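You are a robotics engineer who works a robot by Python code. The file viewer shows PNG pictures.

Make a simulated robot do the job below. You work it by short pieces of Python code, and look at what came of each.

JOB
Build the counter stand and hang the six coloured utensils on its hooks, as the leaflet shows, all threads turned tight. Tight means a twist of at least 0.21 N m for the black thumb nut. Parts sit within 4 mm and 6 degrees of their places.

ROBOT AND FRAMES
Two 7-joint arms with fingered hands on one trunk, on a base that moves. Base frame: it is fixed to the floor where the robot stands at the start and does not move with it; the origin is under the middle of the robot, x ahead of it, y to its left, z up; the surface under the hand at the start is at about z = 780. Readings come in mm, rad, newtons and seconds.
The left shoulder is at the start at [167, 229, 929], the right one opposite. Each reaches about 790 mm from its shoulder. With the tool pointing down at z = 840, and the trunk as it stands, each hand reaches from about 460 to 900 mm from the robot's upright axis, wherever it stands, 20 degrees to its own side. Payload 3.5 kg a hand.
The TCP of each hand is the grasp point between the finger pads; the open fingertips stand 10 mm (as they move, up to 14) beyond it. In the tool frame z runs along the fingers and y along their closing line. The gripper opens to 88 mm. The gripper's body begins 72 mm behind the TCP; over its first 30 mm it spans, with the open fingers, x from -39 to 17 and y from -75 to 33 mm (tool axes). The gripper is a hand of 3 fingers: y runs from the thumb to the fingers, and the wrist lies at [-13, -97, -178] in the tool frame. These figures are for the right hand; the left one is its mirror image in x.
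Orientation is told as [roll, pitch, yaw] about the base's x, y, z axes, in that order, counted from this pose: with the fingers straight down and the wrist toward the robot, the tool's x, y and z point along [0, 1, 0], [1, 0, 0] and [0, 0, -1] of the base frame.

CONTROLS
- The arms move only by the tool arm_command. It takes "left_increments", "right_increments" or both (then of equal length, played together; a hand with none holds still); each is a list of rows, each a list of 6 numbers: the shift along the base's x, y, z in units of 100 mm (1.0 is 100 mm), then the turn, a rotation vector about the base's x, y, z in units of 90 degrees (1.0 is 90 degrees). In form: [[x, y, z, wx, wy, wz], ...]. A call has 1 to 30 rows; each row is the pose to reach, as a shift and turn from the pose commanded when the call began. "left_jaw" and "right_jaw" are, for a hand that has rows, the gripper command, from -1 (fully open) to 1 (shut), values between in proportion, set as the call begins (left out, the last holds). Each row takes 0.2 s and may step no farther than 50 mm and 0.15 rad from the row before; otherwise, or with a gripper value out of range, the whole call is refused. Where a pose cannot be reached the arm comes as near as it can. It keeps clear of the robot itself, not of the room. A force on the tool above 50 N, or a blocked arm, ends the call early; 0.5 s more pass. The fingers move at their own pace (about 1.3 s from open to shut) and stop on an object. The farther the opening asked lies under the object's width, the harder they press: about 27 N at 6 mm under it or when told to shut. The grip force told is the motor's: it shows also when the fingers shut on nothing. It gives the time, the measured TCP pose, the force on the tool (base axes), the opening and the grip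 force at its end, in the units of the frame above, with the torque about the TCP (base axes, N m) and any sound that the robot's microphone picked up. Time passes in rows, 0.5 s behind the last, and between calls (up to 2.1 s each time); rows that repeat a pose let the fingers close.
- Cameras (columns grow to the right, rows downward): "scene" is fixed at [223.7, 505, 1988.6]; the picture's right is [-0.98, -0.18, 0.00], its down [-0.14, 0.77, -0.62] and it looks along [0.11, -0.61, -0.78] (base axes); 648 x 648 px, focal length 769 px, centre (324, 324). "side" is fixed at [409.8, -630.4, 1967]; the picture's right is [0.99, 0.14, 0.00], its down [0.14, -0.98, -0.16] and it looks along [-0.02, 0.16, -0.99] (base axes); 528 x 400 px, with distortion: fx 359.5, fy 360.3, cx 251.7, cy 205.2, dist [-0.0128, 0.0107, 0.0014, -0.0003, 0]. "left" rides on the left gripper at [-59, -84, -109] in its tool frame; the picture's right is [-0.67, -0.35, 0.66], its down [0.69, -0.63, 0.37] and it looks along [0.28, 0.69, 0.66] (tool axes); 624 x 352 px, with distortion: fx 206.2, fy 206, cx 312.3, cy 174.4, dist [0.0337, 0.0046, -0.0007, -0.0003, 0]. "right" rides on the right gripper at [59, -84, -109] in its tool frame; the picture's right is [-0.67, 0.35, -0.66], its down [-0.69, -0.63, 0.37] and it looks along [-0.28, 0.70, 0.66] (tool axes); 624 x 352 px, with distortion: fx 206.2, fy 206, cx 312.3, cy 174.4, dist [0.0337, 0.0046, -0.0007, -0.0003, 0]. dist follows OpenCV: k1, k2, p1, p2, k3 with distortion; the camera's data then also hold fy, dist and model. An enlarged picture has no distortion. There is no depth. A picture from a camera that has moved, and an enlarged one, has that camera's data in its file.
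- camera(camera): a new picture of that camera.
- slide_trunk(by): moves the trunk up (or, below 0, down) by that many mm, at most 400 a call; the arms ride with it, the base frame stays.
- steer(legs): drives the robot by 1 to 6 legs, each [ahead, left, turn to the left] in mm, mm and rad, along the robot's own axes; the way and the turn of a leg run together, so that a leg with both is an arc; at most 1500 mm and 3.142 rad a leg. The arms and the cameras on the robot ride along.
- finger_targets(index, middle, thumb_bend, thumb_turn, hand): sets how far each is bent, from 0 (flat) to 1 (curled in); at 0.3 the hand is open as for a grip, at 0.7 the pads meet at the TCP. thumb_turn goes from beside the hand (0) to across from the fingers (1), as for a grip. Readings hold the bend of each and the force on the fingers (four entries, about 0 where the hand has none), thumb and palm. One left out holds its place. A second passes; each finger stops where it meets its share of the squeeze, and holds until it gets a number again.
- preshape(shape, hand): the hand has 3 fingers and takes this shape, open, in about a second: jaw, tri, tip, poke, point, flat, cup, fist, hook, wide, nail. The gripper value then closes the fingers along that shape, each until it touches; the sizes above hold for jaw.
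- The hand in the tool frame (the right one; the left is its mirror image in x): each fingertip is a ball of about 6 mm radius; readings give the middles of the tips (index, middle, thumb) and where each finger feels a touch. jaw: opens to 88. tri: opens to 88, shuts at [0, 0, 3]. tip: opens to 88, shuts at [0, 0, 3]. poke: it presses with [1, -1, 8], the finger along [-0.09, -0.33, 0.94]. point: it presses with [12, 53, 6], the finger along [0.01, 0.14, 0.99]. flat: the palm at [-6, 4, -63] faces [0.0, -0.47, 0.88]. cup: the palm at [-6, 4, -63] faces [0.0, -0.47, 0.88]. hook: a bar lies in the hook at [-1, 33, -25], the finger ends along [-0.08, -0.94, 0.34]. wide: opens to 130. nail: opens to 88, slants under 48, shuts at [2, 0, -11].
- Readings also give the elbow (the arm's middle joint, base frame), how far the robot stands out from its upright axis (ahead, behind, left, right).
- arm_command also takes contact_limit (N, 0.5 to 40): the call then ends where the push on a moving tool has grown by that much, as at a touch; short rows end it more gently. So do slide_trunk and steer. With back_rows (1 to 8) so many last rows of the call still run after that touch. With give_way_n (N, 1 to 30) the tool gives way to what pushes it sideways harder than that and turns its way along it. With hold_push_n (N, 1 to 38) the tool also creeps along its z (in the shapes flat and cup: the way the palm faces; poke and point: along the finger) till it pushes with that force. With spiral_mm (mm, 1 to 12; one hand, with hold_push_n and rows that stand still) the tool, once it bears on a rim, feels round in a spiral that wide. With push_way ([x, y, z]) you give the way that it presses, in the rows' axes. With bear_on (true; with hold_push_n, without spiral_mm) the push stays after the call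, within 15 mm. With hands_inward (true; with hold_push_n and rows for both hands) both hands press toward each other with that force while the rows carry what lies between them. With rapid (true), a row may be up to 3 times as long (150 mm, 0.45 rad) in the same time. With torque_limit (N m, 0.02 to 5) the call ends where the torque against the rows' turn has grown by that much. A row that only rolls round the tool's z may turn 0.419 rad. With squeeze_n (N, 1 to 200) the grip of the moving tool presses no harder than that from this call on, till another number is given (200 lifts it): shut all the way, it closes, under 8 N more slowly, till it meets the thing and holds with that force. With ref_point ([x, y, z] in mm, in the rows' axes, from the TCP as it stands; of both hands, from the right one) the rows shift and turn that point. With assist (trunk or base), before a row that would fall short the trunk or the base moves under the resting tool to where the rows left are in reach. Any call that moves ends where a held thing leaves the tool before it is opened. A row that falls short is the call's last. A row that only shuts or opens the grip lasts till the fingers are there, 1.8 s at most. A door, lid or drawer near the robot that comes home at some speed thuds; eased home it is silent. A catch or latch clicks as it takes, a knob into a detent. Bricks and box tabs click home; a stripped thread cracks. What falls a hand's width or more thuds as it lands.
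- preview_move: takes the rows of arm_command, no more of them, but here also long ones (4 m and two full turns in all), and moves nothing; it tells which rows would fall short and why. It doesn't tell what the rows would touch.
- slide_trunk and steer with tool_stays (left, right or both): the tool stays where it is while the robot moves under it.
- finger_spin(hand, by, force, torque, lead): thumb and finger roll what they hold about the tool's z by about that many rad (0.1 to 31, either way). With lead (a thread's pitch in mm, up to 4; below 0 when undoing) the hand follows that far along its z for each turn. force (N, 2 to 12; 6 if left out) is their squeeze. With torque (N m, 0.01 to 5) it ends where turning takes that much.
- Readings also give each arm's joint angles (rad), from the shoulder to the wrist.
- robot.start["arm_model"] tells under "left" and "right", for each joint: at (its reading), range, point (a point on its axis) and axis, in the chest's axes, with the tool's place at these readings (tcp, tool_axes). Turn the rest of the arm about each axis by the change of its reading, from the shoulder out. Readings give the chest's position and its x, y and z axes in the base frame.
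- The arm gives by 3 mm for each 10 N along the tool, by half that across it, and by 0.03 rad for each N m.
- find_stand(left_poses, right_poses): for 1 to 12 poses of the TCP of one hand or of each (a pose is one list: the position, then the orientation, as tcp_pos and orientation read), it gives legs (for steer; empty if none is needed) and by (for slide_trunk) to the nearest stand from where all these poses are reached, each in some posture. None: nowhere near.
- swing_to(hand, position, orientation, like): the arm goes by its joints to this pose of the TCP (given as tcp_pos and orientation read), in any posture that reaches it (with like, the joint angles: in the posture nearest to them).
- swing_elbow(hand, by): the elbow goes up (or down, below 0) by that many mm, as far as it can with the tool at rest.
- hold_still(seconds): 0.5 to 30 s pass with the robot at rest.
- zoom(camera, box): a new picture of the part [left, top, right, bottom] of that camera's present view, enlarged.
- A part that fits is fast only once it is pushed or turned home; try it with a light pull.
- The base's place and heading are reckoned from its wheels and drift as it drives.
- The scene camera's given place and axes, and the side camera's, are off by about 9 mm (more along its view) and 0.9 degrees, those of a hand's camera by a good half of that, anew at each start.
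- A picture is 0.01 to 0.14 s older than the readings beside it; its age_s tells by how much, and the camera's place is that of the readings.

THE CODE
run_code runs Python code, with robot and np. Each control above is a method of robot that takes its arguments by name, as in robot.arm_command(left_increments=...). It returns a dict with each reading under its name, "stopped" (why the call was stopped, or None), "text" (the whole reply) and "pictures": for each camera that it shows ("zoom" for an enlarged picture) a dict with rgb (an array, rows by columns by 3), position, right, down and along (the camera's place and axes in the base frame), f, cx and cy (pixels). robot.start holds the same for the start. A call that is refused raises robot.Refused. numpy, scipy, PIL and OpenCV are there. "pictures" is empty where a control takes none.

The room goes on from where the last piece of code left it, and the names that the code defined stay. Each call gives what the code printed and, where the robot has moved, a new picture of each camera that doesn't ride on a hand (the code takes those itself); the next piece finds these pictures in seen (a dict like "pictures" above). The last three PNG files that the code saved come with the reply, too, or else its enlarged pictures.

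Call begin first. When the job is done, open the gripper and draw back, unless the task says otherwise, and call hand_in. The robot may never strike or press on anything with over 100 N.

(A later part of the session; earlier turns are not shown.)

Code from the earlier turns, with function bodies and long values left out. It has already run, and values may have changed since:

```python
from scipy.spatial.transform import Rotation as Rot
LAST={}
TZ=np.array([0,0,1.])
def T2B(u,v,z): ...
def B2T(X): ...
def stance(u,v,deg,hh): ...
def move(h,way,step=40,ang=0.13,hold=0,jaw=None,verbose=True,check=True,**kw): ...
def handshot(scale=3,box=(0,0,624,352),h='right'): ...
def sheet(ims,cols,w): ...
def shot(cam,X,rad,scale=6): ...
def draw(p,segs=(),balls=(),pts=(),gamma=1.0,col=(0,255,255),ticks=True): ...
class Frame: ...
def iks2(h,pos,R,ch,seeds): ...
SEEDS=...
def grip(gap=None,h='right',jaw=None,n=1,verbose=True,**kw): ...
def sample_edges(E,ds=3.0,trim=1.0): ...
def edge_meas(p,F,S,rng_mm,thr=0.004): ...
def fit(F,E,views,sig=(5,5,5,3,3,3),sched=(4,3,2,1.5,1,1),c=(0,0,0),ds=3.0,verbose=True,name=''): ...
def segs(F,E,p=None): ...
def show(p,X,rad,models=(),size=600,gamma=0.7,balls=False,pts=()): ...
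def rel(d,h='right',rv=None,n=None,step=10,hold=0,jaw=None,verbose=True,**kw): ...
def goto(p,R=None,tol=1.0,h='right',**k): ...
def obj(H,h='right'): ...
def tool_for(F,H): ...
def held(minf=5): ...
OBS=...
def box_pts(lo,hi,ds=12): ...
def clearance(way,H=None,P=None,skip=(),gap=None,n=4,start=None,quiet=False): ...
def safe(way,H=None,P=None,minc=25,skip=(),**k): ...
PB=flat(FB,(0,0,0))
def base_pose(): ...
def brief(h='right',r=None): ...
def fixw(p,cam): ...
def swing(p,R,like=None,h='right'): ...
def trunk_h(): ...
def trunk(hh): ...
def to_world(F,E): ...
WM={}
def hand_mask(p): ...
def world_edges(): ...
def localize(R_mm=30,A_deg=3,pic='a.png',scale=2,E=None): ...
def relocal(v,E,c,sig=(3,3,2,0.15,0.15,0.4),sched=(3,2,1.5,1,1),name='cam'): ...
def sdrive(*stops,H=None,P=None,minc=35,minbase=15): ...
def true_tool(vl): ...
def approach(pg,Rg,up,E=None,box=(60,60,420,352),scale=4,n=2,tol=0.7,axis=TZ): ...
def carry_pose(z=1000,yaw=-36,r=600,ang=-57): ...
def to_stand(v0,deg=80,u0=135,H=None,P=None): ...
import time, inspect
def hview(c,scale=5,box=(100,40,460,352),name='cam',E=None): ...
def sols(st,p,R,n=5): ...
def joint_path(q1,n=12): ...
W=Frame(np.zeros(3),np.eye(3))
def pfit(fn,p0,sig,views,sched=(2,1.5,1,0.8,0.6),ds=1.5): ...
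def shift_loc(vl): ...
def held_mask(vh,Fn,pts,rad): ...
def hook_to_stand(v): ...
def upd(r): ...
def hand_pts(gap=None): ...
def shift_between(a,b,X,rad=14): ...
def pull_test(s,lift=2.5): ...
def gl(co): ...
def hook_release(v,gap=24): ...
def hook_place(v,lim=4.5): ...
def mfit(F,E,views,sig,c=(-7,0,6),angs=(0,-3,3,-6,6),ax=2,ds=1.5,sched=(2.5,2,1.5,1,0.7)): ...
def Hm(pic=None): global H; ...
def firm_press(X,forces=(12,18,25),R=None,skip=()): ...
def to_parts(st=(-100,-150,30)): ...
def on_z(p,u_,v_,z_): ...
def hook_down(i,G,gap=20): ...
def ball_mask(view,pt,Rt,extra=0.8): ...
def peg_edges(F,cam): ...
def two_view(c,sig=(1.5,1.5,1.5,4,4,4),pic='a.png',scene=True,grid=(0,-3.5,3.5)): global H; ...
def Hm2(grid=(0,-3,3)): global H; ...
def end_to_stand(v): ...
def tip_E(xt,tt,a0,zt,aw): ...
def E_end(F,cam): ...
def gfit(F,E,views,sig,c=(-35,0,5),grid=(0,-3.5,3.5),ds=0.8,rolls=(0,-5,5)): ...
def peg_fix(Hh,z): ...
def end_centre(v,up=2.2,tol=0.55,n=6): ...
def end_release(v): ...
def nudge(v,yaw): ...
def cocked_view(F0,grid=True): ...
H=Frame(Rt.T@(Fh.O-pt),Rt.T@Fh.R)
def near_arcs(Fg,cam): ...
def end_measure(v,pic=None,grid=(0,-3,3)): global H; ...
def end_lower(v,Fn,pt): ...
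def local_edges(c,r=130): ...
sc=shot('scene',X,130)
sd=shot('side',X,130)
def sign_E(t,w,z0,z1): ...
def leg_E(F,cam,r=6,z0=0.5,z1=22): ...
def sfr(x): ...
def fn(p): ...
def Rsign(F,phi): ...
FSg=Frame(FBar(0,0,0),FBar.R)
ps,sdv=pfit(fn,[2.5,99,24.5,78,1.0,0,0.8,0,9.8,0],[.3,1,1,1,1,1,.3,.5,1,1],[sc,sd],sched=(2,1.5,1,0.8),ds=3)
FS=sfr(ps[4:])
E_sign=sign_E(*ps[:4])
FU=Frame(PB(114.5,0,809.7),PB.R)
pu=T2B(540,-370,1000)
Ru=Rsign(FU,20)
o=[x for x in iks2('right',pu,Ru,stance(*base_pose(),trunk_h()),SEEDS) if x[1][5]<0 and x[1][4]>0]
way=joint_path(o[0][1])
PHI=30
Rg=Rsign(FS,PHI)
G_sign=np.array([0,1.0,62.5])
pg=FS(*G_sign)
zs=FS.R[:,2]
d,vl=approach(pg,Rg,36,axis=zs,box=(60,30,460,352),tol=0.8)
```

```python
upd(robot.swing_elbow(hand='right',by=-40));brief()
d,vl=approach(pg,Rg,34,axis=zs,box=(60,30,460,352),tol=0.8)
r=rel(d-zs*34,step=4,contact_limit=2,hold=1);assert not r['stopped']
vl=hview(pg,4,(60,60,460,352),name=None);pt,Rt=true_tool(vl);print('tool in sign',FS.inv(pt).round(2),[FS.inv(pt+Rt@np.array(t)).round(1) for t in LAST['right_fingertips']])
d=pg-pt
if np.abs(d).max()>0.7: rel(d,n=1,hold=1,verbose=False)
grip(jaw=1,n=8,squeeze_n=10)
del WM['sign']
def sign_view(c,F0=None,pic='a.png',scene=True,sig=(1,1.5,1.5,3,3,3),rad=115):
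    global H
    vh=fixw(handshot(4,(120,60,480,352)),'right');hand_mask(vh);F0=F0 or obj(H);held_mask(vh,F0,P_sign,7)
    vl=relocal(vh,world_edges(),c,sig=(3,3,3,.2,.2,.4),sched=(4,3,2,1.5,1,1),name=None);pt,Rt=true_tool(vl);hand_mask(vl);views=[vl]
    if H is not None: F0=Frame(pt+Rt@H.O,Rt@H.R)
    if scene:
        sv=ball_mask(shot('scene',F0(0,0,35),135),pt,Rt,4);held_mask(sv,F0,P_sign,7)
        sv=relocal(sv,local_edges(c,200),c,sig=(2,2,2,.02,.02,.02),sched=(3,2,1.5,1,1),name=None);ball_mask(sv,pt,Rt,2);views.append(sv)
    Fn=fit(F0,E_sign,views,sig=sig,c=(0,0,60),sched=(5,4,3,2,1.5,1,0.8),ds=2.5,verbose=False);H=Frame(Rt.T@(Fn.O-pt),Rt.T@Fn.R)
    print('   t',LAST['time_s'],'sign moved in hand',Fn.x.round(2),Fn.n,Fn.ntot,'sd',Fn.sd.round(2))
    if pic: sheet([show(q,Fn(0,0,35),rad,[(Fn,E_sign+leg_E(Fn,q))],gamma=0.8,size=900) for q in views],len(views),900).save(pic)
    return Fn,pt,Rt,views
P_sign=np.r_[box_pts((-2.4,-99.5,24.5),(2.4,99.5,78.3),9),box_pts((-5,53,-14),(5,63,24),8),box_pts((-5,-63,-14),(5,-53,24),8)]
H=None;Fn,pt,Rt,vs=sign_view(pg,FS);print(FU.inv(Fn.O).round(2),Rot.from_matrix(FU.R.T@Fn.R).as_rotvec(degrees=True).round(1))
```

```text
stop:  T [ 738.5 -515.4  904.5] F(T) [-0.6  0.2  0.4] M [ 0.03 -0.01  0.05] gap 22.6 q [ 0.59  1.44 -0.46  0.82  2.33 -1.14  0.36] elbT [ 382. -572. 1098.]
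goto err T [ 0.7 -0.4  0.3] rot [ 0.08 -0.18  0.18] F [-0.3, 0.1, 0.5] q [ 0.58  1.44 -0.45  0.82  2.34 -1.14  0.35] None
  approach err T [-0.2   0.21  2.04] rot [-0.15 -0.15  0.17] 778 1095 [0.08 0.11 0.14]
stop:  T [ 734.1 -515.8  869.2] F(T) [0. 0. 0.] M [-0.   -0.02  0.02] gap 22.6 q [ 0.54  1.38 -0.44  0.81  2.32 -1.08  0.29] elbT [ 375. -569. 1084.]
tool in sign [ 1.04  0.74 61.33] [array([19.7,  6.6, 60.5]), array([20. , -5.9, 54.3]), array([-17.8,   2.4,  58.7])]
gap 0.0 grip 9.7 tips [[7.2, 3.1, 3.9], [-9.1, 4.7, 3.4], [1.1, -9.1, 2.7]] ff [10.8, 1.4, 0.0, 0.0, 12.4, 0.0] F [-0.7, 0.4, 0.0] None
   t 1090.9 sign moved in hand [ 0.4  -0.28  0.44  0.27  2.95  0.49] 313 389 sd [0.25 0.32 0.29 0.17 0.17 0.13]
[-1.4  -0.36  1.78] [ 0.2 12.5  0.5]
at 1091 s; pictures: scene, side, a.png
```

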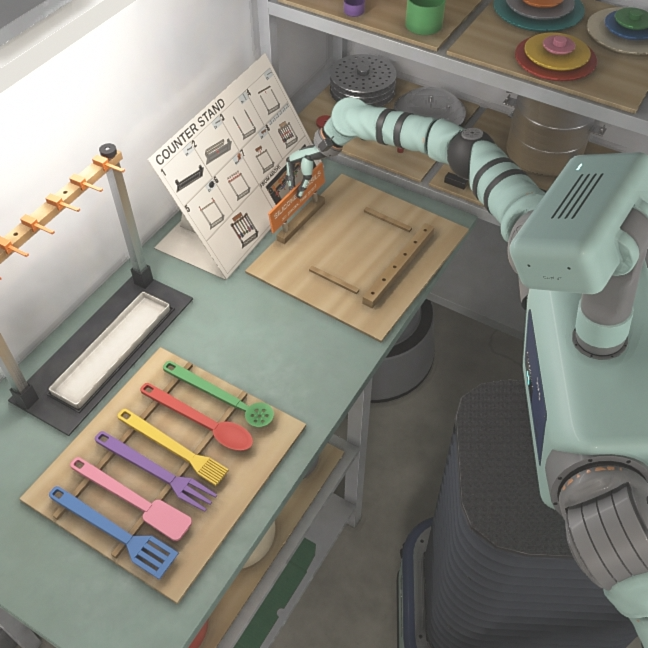

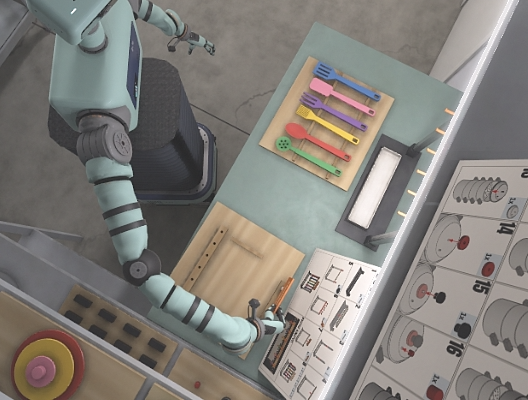

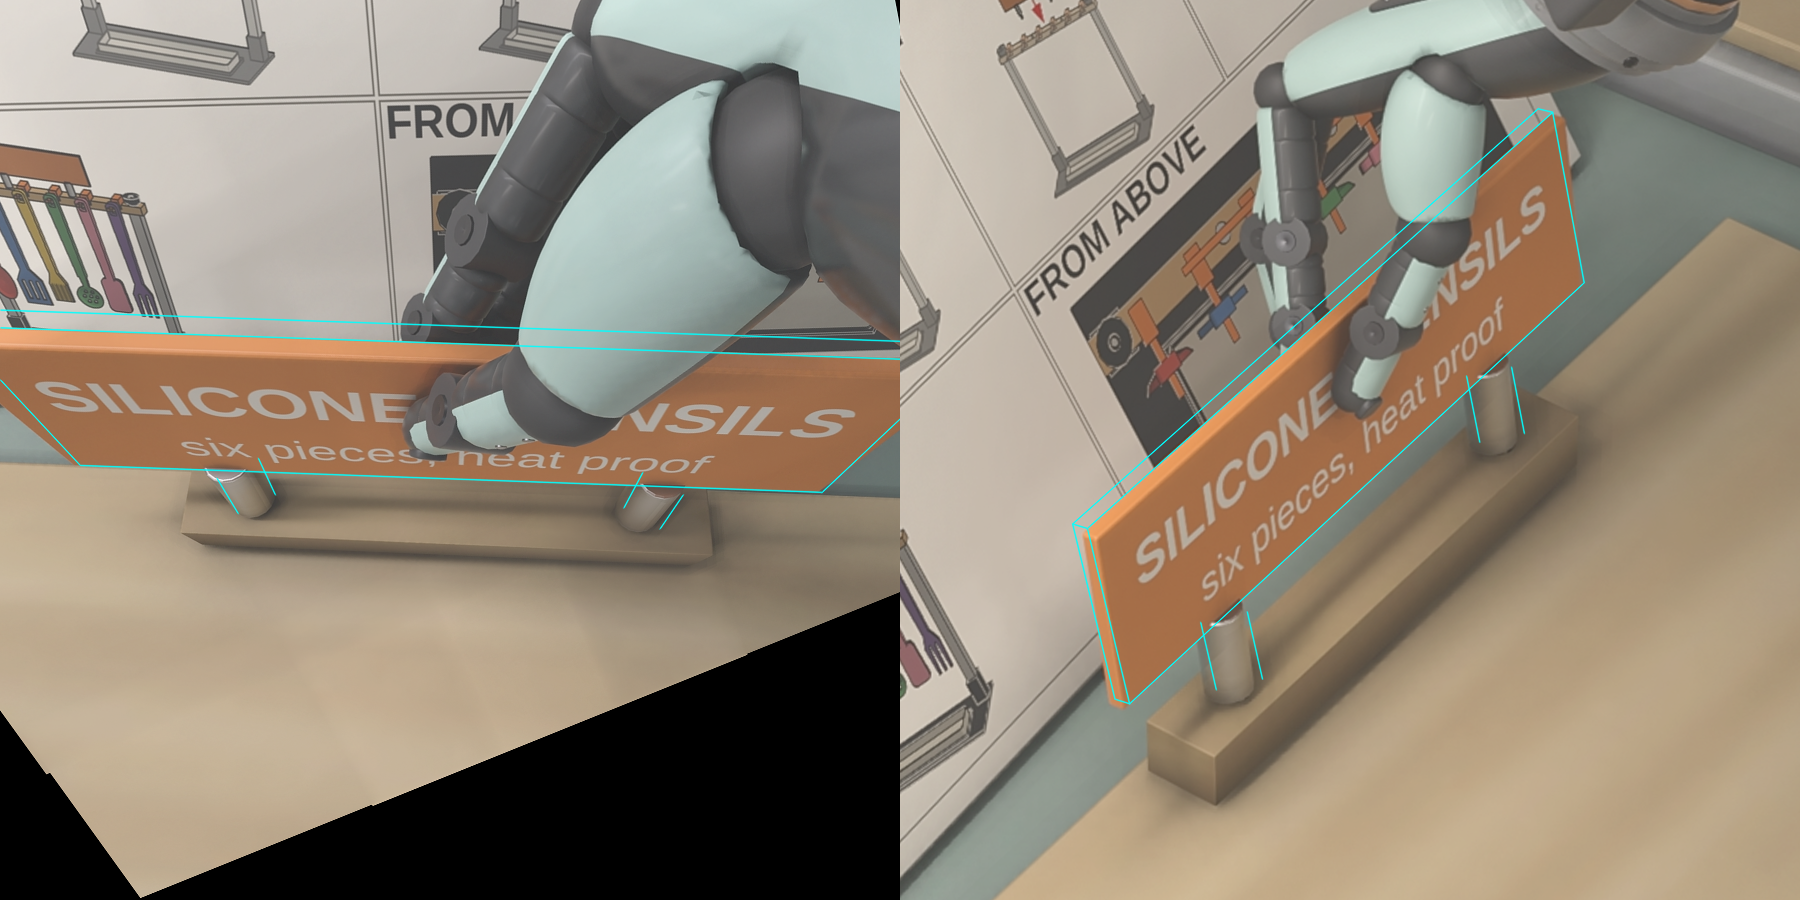

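```python
def score(f,E,views,ds=2.5):
    S=sample_edges(E,ds);ms=[edge_meas(p,f,S,0.6) for p in views];return sum(float((np.minimum(m[4]/0.04,1)*np.exp(-(m[3]/0.3)**2)).sum()) for m in ms if len(m[0]))
def sfit(F0,views,sig):
    E=E_sign+leg_E(F0,views[0])*2;fs=[]
    for dx,ry,rz in[(0,0,0),(-2.5,0,0),(2.5,0,0),(0,-4,0),(0,4,0),(0,0,2.5),(0,0,-2.5)]:
        Rr=Rot.from_rotvec(F0.R@np.radians([0,ry,rz])).as_matrix();cw=F0(0,0,24 if ry else 60);f=fit(Frame(cw+Rr@(F0.O-cw)+F0.u*dx,Rr@F0.R),E,views,sig=sig,c=(0,0,60),sched=(3,2.5,2,1.5,1,0.8),ds=2.5,verbose=False);f.score=score(f,E,views);fs.append(f)
        if len(fs)==1 and f.score>0.72*f.ntot: break
    f=max(fs,key=lambda f:f.score);f.scores=[round(g.score) for g in fs];return f
exec(inspect.getsource(sign_view).replace("Fn=fit(F0,E_sign,views,sig=sig,c=(0,0,60),sched=(5,4,3,2,1.5,1,0.8),ds=2.5,verbose=False)","Fn=sfit(F0,views,sig)").replace("'sign moved in hand',Fn.x.round(2),","'sign moved',F0.inv(Fn(0,0,60)).round(1)-[0,0,60],Rot.from_matrix(F0.R.T@Fn.R).as_rotvec(degrees=True).round(1),Fn.scores,"))
H=None;Fn,pt,Rt,vs=sign_view(pg,FS,sig=(2,1.5,1.5,3,3,3),pic='b.png');print(FU.inv(Fn.O).round(2),Rot.from_matrix(FU.R.T@Fn.R).as_rotvec(degrees=True).round(1))
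rv=Rot.from_matrix(FU.R.T@Fn.R).as_rotvec(degrees=True)
if 4<rv[1]<10.5:
    r=rel(np.zeros(3),rv=-(FU.R@rv),ref_point=Fn(0,0,-5)-pt,n=4,hold=1,contact_limit=3);held(4)
    Fn,pt,Rt,vs=sign_view(pg);print(FU.inv(Fn.O).round(2),Rot.from_matrix(FU.R.T@Fn.R).as_rotvec(degrees=True).round(1))
```

```text
t 1090.9 sign moved [-2.7  2.2  0.5] [ 0.  -2.3  0.3] [324, 444, 258, 449, 327, 417, 260] 508 556 sd [0.13 0.15 0.19 0.11 0.13 0.07]
[0.96 1.92 1.37] [-0.   7.2  0.3]
stop:  T [ 724.  -515.5  871.7] F(T) [-0.7 -0.  -0.5] M [ 0.01  0.01 -0.03] gap 0.0 q [ 0.3   1.46 -0.34  1.03  2.31 -0.81  0.23] elbT [ 346. -596. 1092.]
   ff [7.7, 2.6, 0.1, 0.1, 10.3, 0.0] [[2.6, 4.2, 4.7], [-9.1, 4.7, 3.4], [-0.5, -8.6, 3.0]] 0.0 OK
   t 1092.4 sign moved [ 0.7 -1.8  0.6] [-0.1  1.2 -0.1] [388] 425 515 sd [0.13 0.15 0.22 0.12 0.15 0.07]
[-0.82 -0.05  1.37] [ 0.   1.3 -0.2]
at 1092 s; pictures: scene, side, b.png, a.png
```

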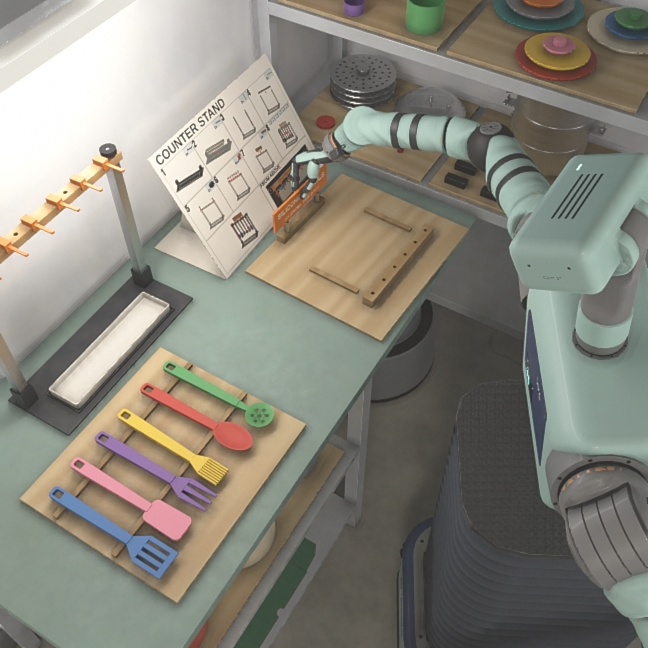

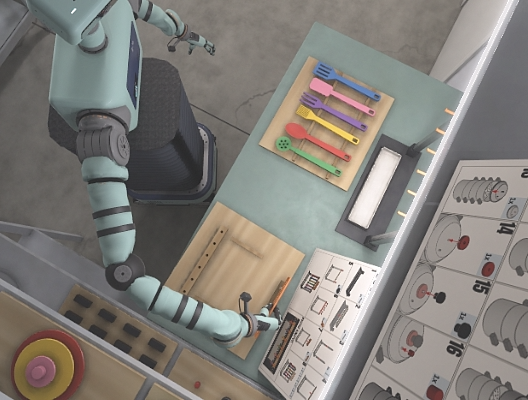

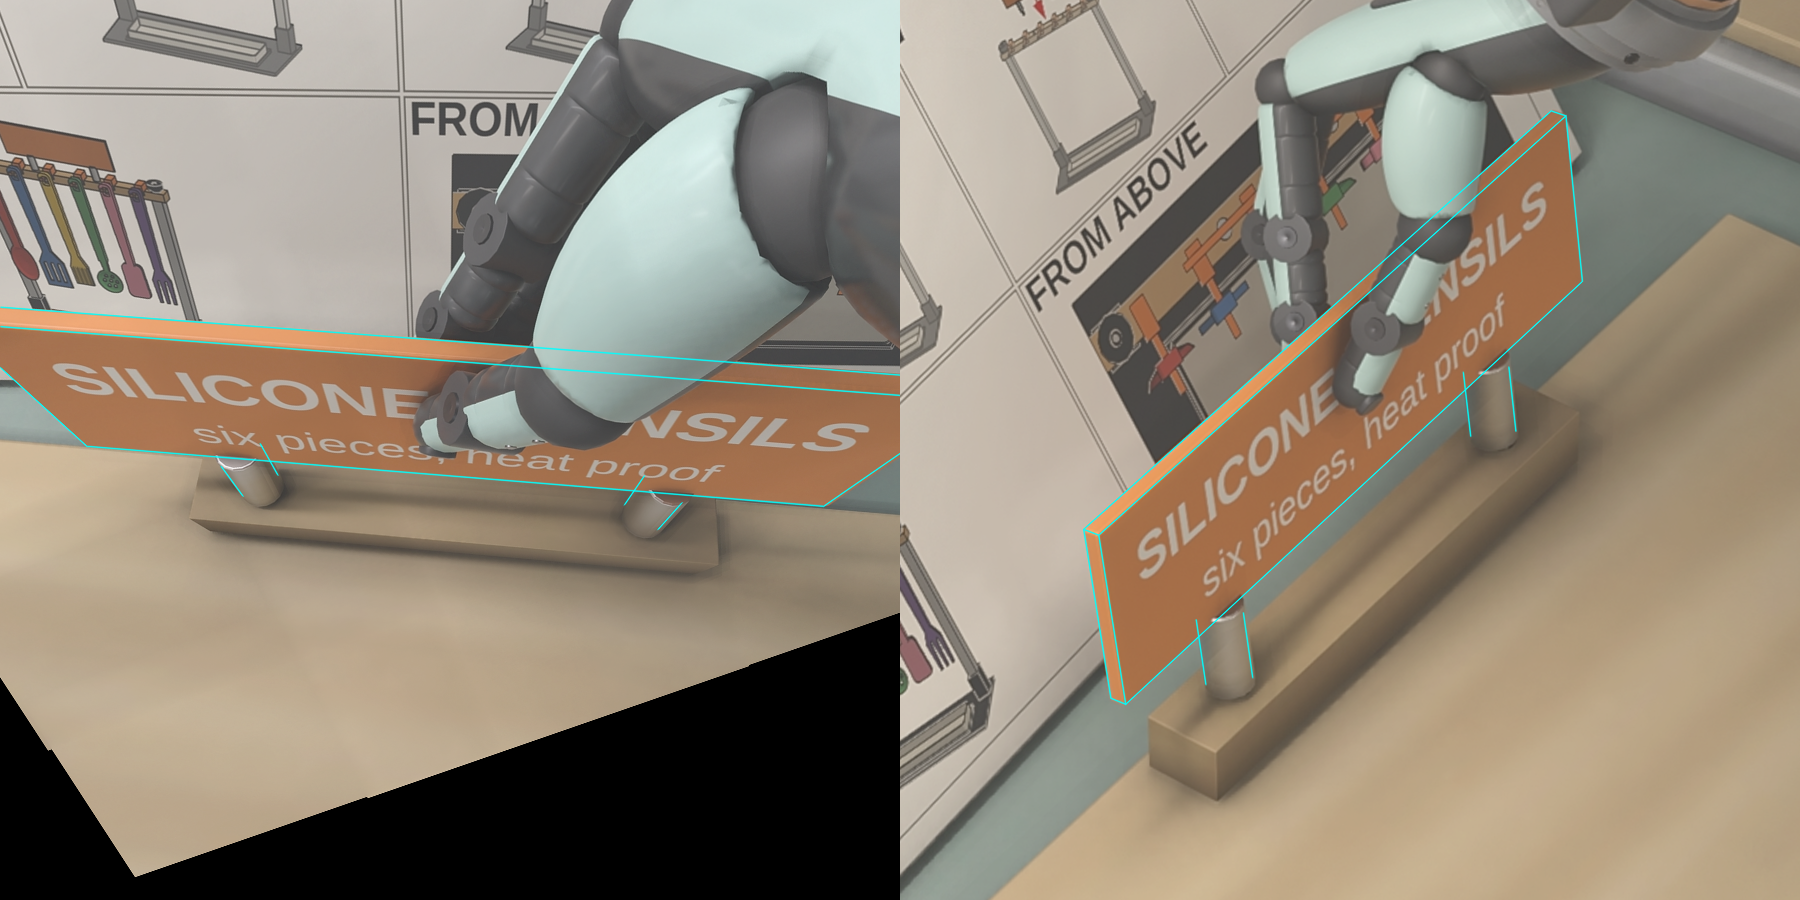

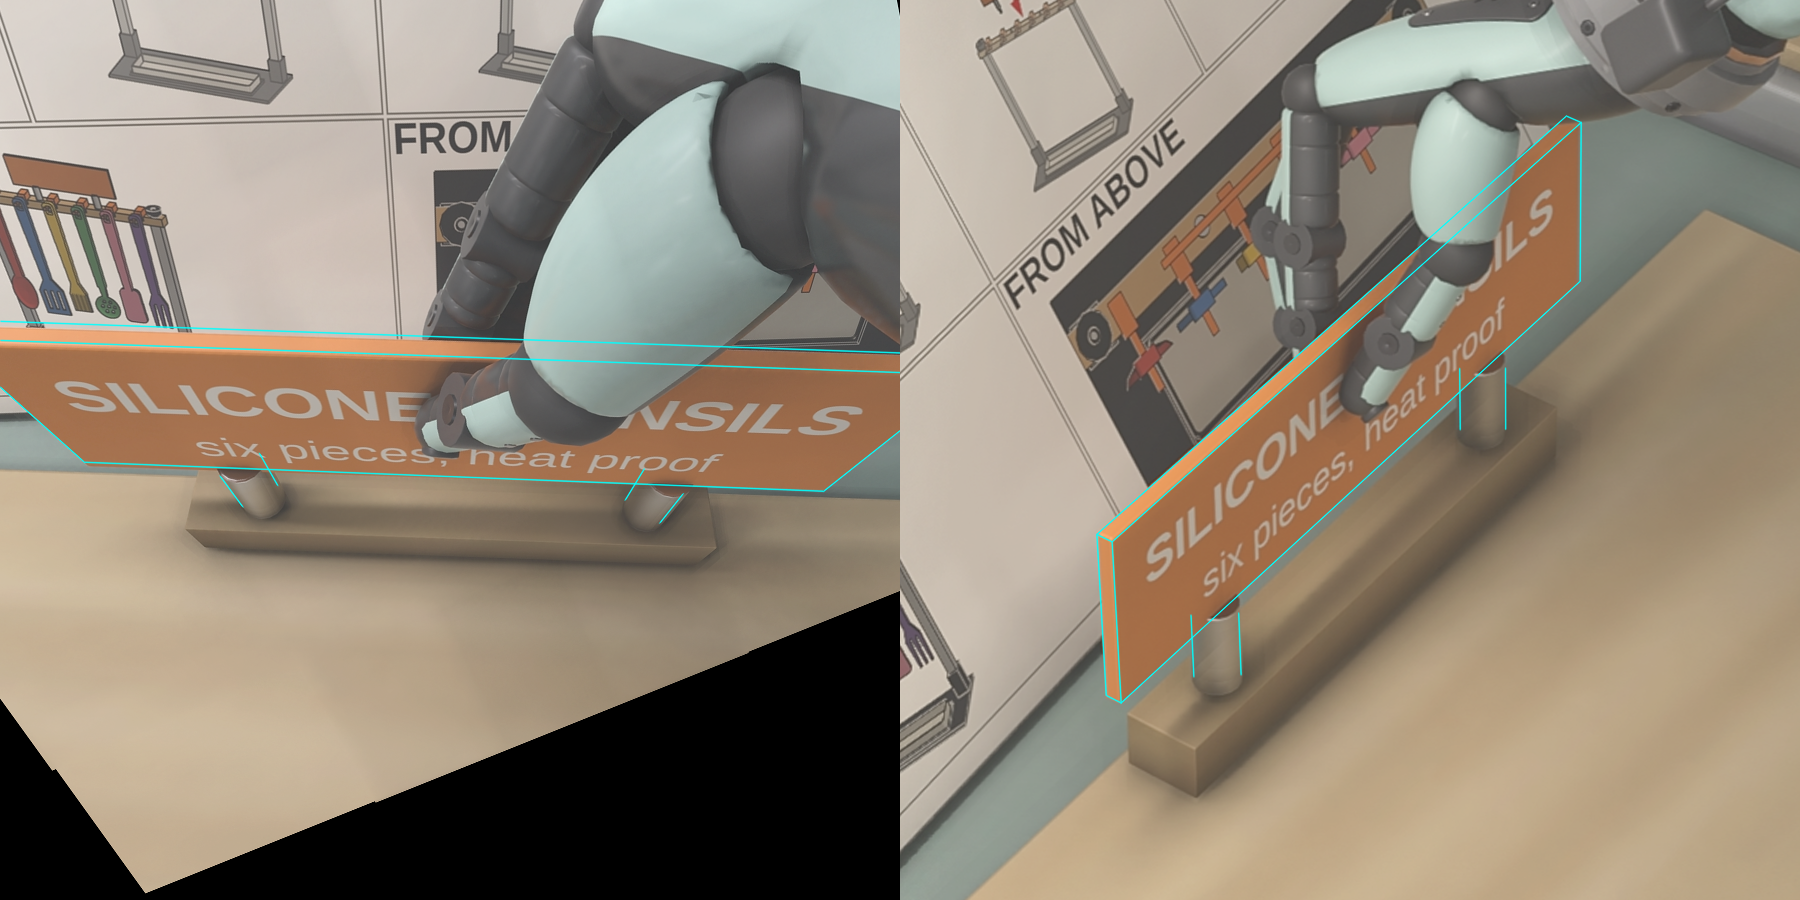

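```python
import time, inspect
print(brief())
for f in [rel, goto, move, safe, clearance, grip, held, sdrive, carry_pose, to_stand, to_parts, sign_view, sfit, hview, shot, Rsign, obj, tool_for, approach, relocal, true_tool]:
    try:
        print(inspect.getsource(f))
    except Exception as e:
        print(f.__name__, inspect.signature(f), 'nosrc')
```

```text
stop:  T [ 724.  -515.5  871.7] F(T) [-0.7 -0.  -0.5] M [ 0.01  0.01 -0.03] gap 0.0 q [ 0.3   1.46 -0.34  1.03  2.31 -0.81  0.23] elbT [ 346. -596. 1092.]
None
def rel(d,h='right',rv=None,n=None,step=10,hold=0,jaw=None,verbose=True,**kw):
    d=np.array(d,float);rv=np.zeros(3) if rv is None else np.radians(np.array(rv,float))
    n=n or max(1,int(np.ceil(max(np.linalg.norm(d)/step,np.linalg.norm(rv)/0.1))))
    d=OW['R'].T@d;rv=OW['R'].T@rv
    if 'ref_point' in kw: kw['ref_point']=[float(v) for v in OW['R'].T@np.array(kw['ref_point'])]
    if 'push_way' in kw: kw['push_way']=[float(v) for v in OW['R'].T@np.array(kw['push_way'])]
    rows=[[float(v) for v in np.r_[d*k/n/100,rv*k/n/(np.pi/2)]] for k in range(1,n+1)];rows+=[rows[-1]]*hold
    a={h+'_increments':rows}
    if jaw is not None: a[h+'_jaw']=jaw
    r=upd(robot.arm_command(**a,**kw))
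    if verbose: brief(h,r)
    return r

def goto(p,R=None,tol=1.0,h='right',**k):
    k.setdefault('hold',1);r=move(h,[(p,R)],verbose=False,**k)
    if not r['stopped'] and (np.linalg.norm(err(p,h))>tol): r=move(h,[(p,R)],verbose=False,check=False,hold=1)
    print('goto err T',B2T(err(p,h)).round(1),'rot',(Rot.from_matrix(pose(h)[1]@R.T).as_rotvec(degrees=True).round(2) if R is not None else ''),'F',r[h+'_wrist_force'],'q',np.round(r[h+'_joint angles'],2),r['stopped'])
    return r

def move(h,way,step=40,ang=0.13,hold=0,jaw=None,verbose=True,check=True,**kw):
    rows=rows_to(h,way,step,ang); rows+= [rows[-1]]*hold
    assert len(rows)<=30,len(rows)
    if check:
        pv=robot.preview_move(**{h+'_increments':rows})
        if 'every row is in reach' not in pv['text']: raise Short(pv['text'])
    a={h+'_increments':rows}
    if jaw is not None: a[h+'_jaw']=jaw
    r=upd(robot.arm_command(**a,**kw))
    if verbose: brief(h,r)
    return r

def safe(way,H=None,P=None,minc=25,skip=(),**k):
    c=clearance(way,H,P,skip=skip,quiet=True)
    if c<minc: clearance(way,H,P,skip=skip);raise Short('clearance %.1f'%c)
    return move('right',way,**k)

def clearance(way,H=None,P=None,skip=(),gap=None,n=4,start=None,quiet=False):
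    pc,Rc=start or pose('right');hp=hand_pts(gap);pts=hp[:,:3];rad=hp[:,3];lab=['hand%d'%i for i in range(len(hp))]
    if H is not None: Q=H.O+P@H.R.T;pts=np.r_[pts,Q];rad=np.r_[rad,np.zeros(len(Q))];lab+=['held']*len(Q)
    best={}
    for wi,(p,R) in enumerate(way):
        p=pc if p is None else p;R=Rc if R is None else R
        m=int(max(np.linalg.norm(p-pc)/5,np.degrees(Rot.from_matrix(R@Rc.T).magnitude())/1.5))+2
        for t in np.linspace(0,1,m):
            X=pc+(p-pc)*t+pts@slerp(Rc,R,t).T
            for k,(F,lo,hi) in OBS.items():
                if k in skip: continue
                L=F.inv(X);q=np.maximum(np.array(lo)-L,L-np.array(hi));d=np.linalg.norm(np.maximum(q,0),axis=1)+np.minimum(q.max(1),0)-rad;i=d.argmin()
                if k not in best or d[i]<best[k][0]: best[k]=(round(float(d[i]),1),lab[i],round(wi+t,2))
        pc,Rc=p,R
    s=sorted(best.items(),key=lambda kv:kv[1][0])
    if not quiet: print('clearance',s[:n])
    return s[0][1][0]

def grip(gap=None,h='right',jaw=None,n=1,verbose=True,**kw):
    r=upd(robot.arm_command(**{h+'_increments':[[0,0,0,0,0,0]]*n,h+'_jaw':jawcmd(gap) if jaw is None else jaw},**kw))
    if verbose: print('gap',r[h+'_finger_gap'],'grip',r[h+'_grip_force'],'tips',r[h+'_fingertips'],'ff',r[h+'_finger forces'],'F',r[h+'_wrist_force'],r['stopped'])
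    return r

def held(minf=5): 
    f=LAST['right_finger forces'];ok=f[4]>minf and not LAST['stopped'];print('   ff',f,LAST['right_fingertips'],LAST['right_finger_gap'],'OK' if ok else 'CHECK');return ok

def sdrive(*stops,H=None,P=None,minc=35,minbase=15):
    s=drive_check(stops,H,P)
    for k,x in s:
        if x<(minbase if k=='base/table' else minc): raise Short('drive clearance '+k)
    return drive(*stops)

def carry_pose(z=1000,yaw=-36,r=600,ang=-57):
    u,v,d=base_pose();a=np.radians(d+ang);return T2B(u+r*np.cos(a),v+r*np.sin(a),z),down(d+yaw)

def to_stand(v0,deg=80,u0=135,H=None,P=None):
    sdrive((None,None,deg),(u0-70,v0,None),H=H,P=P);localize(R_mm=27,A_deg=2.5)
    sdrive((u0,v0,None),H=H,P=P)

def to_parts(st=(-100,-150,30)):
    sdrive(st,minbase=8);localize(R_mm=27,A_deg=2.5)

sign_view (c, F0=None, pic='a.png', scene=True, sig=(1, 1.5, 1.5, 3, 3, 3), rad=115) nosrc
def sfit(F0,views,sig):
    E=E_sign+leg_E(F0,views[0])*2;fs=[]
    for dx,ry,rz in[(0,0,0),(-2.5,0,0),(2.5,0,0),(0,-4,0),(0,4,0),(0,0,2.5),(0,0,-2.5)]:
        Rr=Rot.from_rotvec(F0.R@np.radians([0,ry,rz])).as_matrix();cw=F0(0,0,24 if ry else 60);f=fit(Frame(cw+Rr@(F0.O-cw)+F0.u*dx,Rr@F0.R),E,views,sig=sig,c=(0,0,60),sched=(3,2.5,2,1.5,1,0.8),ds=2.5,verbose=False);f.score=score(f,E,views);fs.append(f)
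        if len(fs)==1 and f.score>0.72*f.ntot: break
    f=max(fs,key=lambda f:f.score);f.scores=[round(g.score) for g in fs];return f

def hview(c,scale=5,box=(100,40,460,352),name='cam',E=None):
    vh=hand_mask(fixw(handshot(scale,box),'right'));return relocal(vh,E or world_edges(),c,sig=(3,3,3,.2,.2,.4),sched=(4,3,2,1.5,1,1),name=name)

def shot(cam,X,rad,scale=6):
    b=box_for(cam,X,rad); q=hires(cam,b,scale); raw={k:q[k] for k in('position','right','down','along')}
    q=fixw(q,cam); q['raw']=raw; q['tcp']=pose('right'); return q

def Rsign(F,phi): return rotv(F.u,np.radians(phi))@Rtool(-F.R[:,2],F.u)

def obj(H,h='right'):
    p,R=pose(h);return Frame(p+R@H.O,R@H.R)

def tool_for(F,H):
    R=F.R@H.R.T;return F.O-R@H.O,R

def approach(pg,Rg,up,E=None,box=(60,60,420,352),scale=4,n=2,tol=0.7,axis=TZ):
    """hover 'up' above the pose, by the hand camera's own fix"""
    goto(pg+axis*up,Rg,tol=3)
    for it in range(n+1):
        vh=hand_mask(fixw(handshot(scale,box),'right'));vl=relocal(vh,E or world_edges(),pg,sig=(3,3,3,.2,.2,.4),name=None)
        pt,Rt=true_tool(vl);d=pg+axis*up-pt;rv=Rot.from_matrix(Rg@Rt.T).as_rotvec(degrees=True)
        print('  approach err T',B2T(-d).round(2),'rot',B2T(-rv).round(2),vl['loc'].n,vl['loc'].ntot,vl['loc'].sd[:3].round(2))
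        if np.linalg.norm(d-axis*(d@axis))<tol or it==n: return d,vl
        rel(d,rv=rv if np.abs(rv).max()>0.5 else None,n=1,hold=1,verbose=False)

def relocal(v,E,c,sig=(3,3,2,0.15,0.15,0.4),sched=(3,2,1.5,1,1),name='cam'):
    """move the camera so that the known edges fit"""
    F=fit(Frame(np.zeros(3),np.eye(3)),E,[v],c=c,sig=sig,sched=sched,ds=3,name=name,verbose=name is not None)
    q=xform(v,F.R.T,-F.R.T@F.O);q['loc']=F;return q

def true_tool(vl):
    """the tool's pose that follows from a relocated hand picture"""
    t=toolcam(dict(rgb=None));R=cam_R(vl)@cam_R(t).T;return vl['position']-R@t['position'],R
at 1092 s; pictures: none, as the robot has not moved
```

```python
print(held())
print(FU.O,B2T(FU.O), np.round(FU.R,3)); F=obj(H); print(B2T(F.O), np.round(F.R,3))
print(list(OBS.keys()), list(WM.keys()))
up=FU.R[:,2]
for k in range(4):
    r=rel(TZ*3,n=2,hold=1,contact_limit=3.5)
    held()
    if r['stopped']: break
Fn,pt,Rt,vs=sign_view(obj(H).O,pic='a.png',scene=True)
```

```text
ff [7.7, 2.6, 0.1, 0.1, 10.3, 0.0] [[2.6, 4.2, 4.7], [-9.1, 4.7, 3.4], [-0.5, -8.6, 3.0]] 0.0 OK
True
[ 487.98 -739.83  808.4 ] [ 720.7  -515.82  808.4 ] [[ 0.92  0.4   0.  ]
 [-0.4   0.92  0.  ]
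 [ 0.    0.    1.  ]]
[ 720.4  -516.52  809.92] [[ 0.91  0.41  0.03]
 [-0.41  0.91 -0.01]
 [-0.03 -0.01  1.  ]]
['table', 'wall', 'lamp', 'rack', 'board', 'sign', 'leaflet', 'utensils', 'base', 'postL', 'postR', 'top', 'rail', 'hk-87', 'arm-87', 'hk-29', 'arm-29', 'hk29', 'arm29', 'hk87', 'arm87', 'rack_lo', 'rack_in', 'hk-145', 'arm-145', 'hk145', 'arm145'] ['uboard', 'urails', 'blue', 'pink', 'purple', 'yellow', 'red', 'green', 'pboard', 'rail', 'holder', 'leaflet', 'hooks']
stop:  T [ 724.1 -515.2  873. ] F(T) [-0.4  0.1 -0.5] M [-0.01 -0.01 -0.01] gap 0.0 q [ 0.3   1.46 -0.34  1.04  2.31 -0.81  0.23] elbT [ 347. -598. 1090.]
   ff [9.9, 1.8, 0.0, 0.0, 11.5, 0.1] [[2.6, 4.2, 4.7], [-9.1, 4.7, 3.4], [-0.1, -7.6, 3.3]] 0.0 OK
stop:  T [ 723.4 -515.   877.3] F(T) [ 0.5  0.4 -0.4] M [ 0.   -0.01  0.02] gap 0.0 q [ 0.3   1.47 -0.34  1.04  2.31 -0.82  0.24] elbT [ 348. -601. 1094.]
   ff [9.8, 1.9, 0.1, 0.0, 11.5, 0.1] [[2.6, 4.2, 4.7], [-9.1, 4.7, 3.4], [-0.1, -7.6, 3.3]] 0.0 OK
stop:  T [ 723.7 -515.5  880. ] F(T) [-0.5 -0.9 -1.1] M [-0.02  0.03 -0.06] gap 0.0 q [ 0.3   1.48 -0.33  1.04  2.32 -0.82  0.24] elbT [ 343. -604. 1095.]
   ff [10.7, 1.5, 0.0, 0.1, 12.4, 0.0] [[5.6, 3.9, 3.3], [-9.1, 4.7, 3.4], [-0.1, -7.6, 3.3]] 0.0 OK
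stop:  T [ 724.2 -515.2  882.8] F(T) [ 0.3  0.5 -0.6] M [ 0.01  0.   -0.04] gap 0.0 q [ 0.3   1.48 -0.33  1.05  2.32 -0.82  0.25] elbT [ 345. -603. 1096.]
   ff [9.5, 2.1, 0.0, 0.0, 11.5, 0.0] [[7.7, 4.1, 3.1], [-8.3, 6.4, 2.5], [1.6, -8.1, 2.7]] 0.0 OK
   t 1095.6 sign moved [ 0.3 -0.9  0.2] [ 1.8 -0.   3.1] [340, 365, 226, 365, 301, 383, 211] 447 491 sd [0.15 0.21 0.24 0.14 0.15 0.08]
at 1096 s; pictures: scene, side, a.png
```

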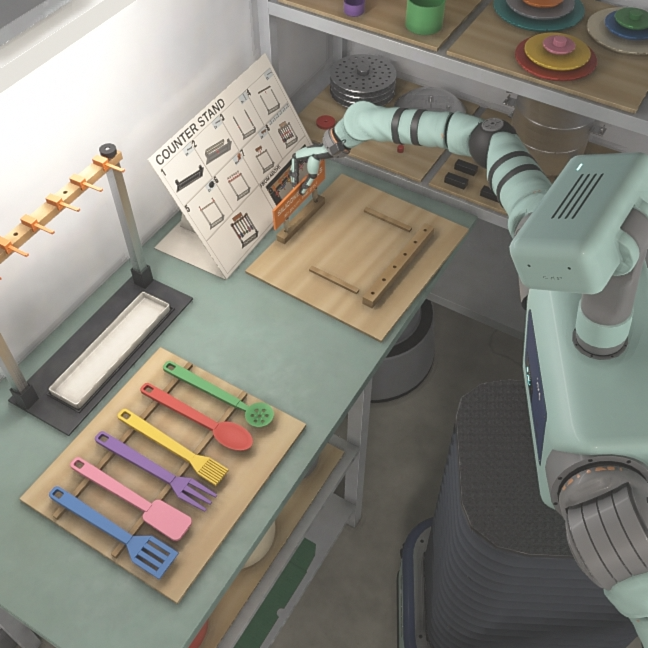

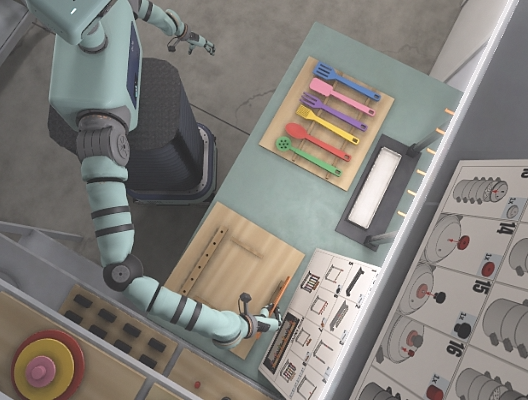

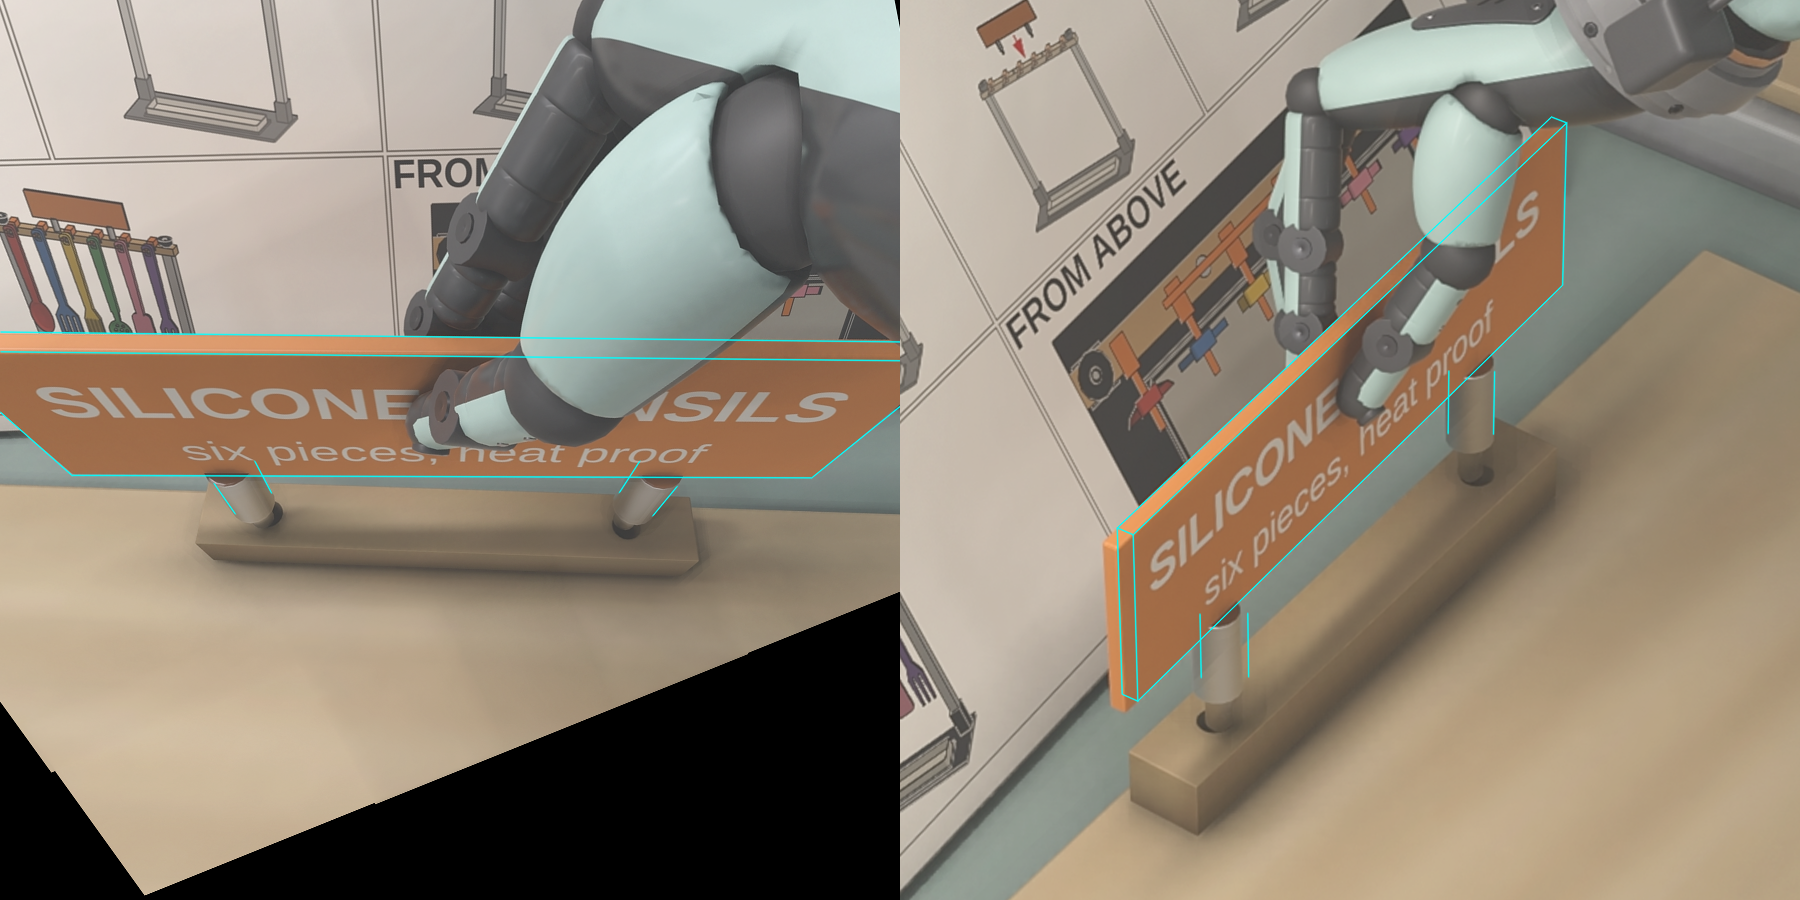

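```python
for k in range(3):
    r=rel(TZ*5,n=2,hold=1,contact_limit=3.5)
    held()
    if r['stopped']: break
Fn,pt,Rt,vs=sign_view(obj(H).O,pic='a.png',scene=True)
print(B2T(Fn.O),np.round(FU.R.T@Fn.R,3), H.O, np.round(H.R,3))
```

```text
stop:  T [ 724.2 -515.6  888.1] F(T) [ 1.   0.1 -1.2] M [ 0.    0.02 -0.03] gap 0.0 q [ 0.3   1.49 -0.33  1.06  2.32 -0.83  0.26] elbT [ 347. -602. 1098.]
   ff [8.9, 3.5, 0.1, 0.0, 12.4, 0.0] [[6.9, 2.1, 3.4], [-8.7, 7.6, 2.7], [-0.6, -8.3, 2.9]] 0.0 OK
stop:  T [ 723.4 -515.3  892.1] F(T) [ 0.1 -0.7 -0.9] M [-0.02 -0.01  0.02] gap 0.0 q [ 0.29  1.5  -0.32  1.06  2.33 -0.83  0.27] elbT [ 343. -603. 1103.]
   ff [9.0, 3.6, 0.0, 0.0, 12.5, 0.1] [[6.2, 1.1, 3.3], [-8.7, 7.6, 2.7], [-0.8, -8.3, 2.3]] 0.0 OK
stop:  T [ 725.4 -516.4  897.1] F(T) [ 1.   1.  -1.1] M [ 0.02  0.01 -0.02] gap 0.0 q [ 0.29  1.51 -0.32  1.07  2.33 -0.84  0.28] elbT [ 346. -603. 1108.]
   ff [9.9, 3.5, 0.0, 0.0, 13.4, 0.1] [[6.8, 1.5, 2.4], [-8.7, 7.6, 2.7], [-0.8, -8.3, 2.3]] 0.0 OK
   t 1098.5 sign moved [ 2.6 -0.5 -0.4] [ 1.2 -0.3  0.1] [162, 152, 177, 161, 163, 167, 157] 343 420 sd [0.21 0.27 0.35 0.22 0.25 0.11]
[ 723.65 -514.61  835.88] [[ 1.   -0.05  0.02]
 [ 0.05  1.   -0.05]
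 [-0.01  0.05  1.  ]] [-30.2    2.27  54.04] [[ 0.06  0.89  0.46]
 [ 1.   -0.06 -0.02]
 [ 0.01  0.46 -0.89]]
at 1099 s; pictures: scene, side, a.png
```

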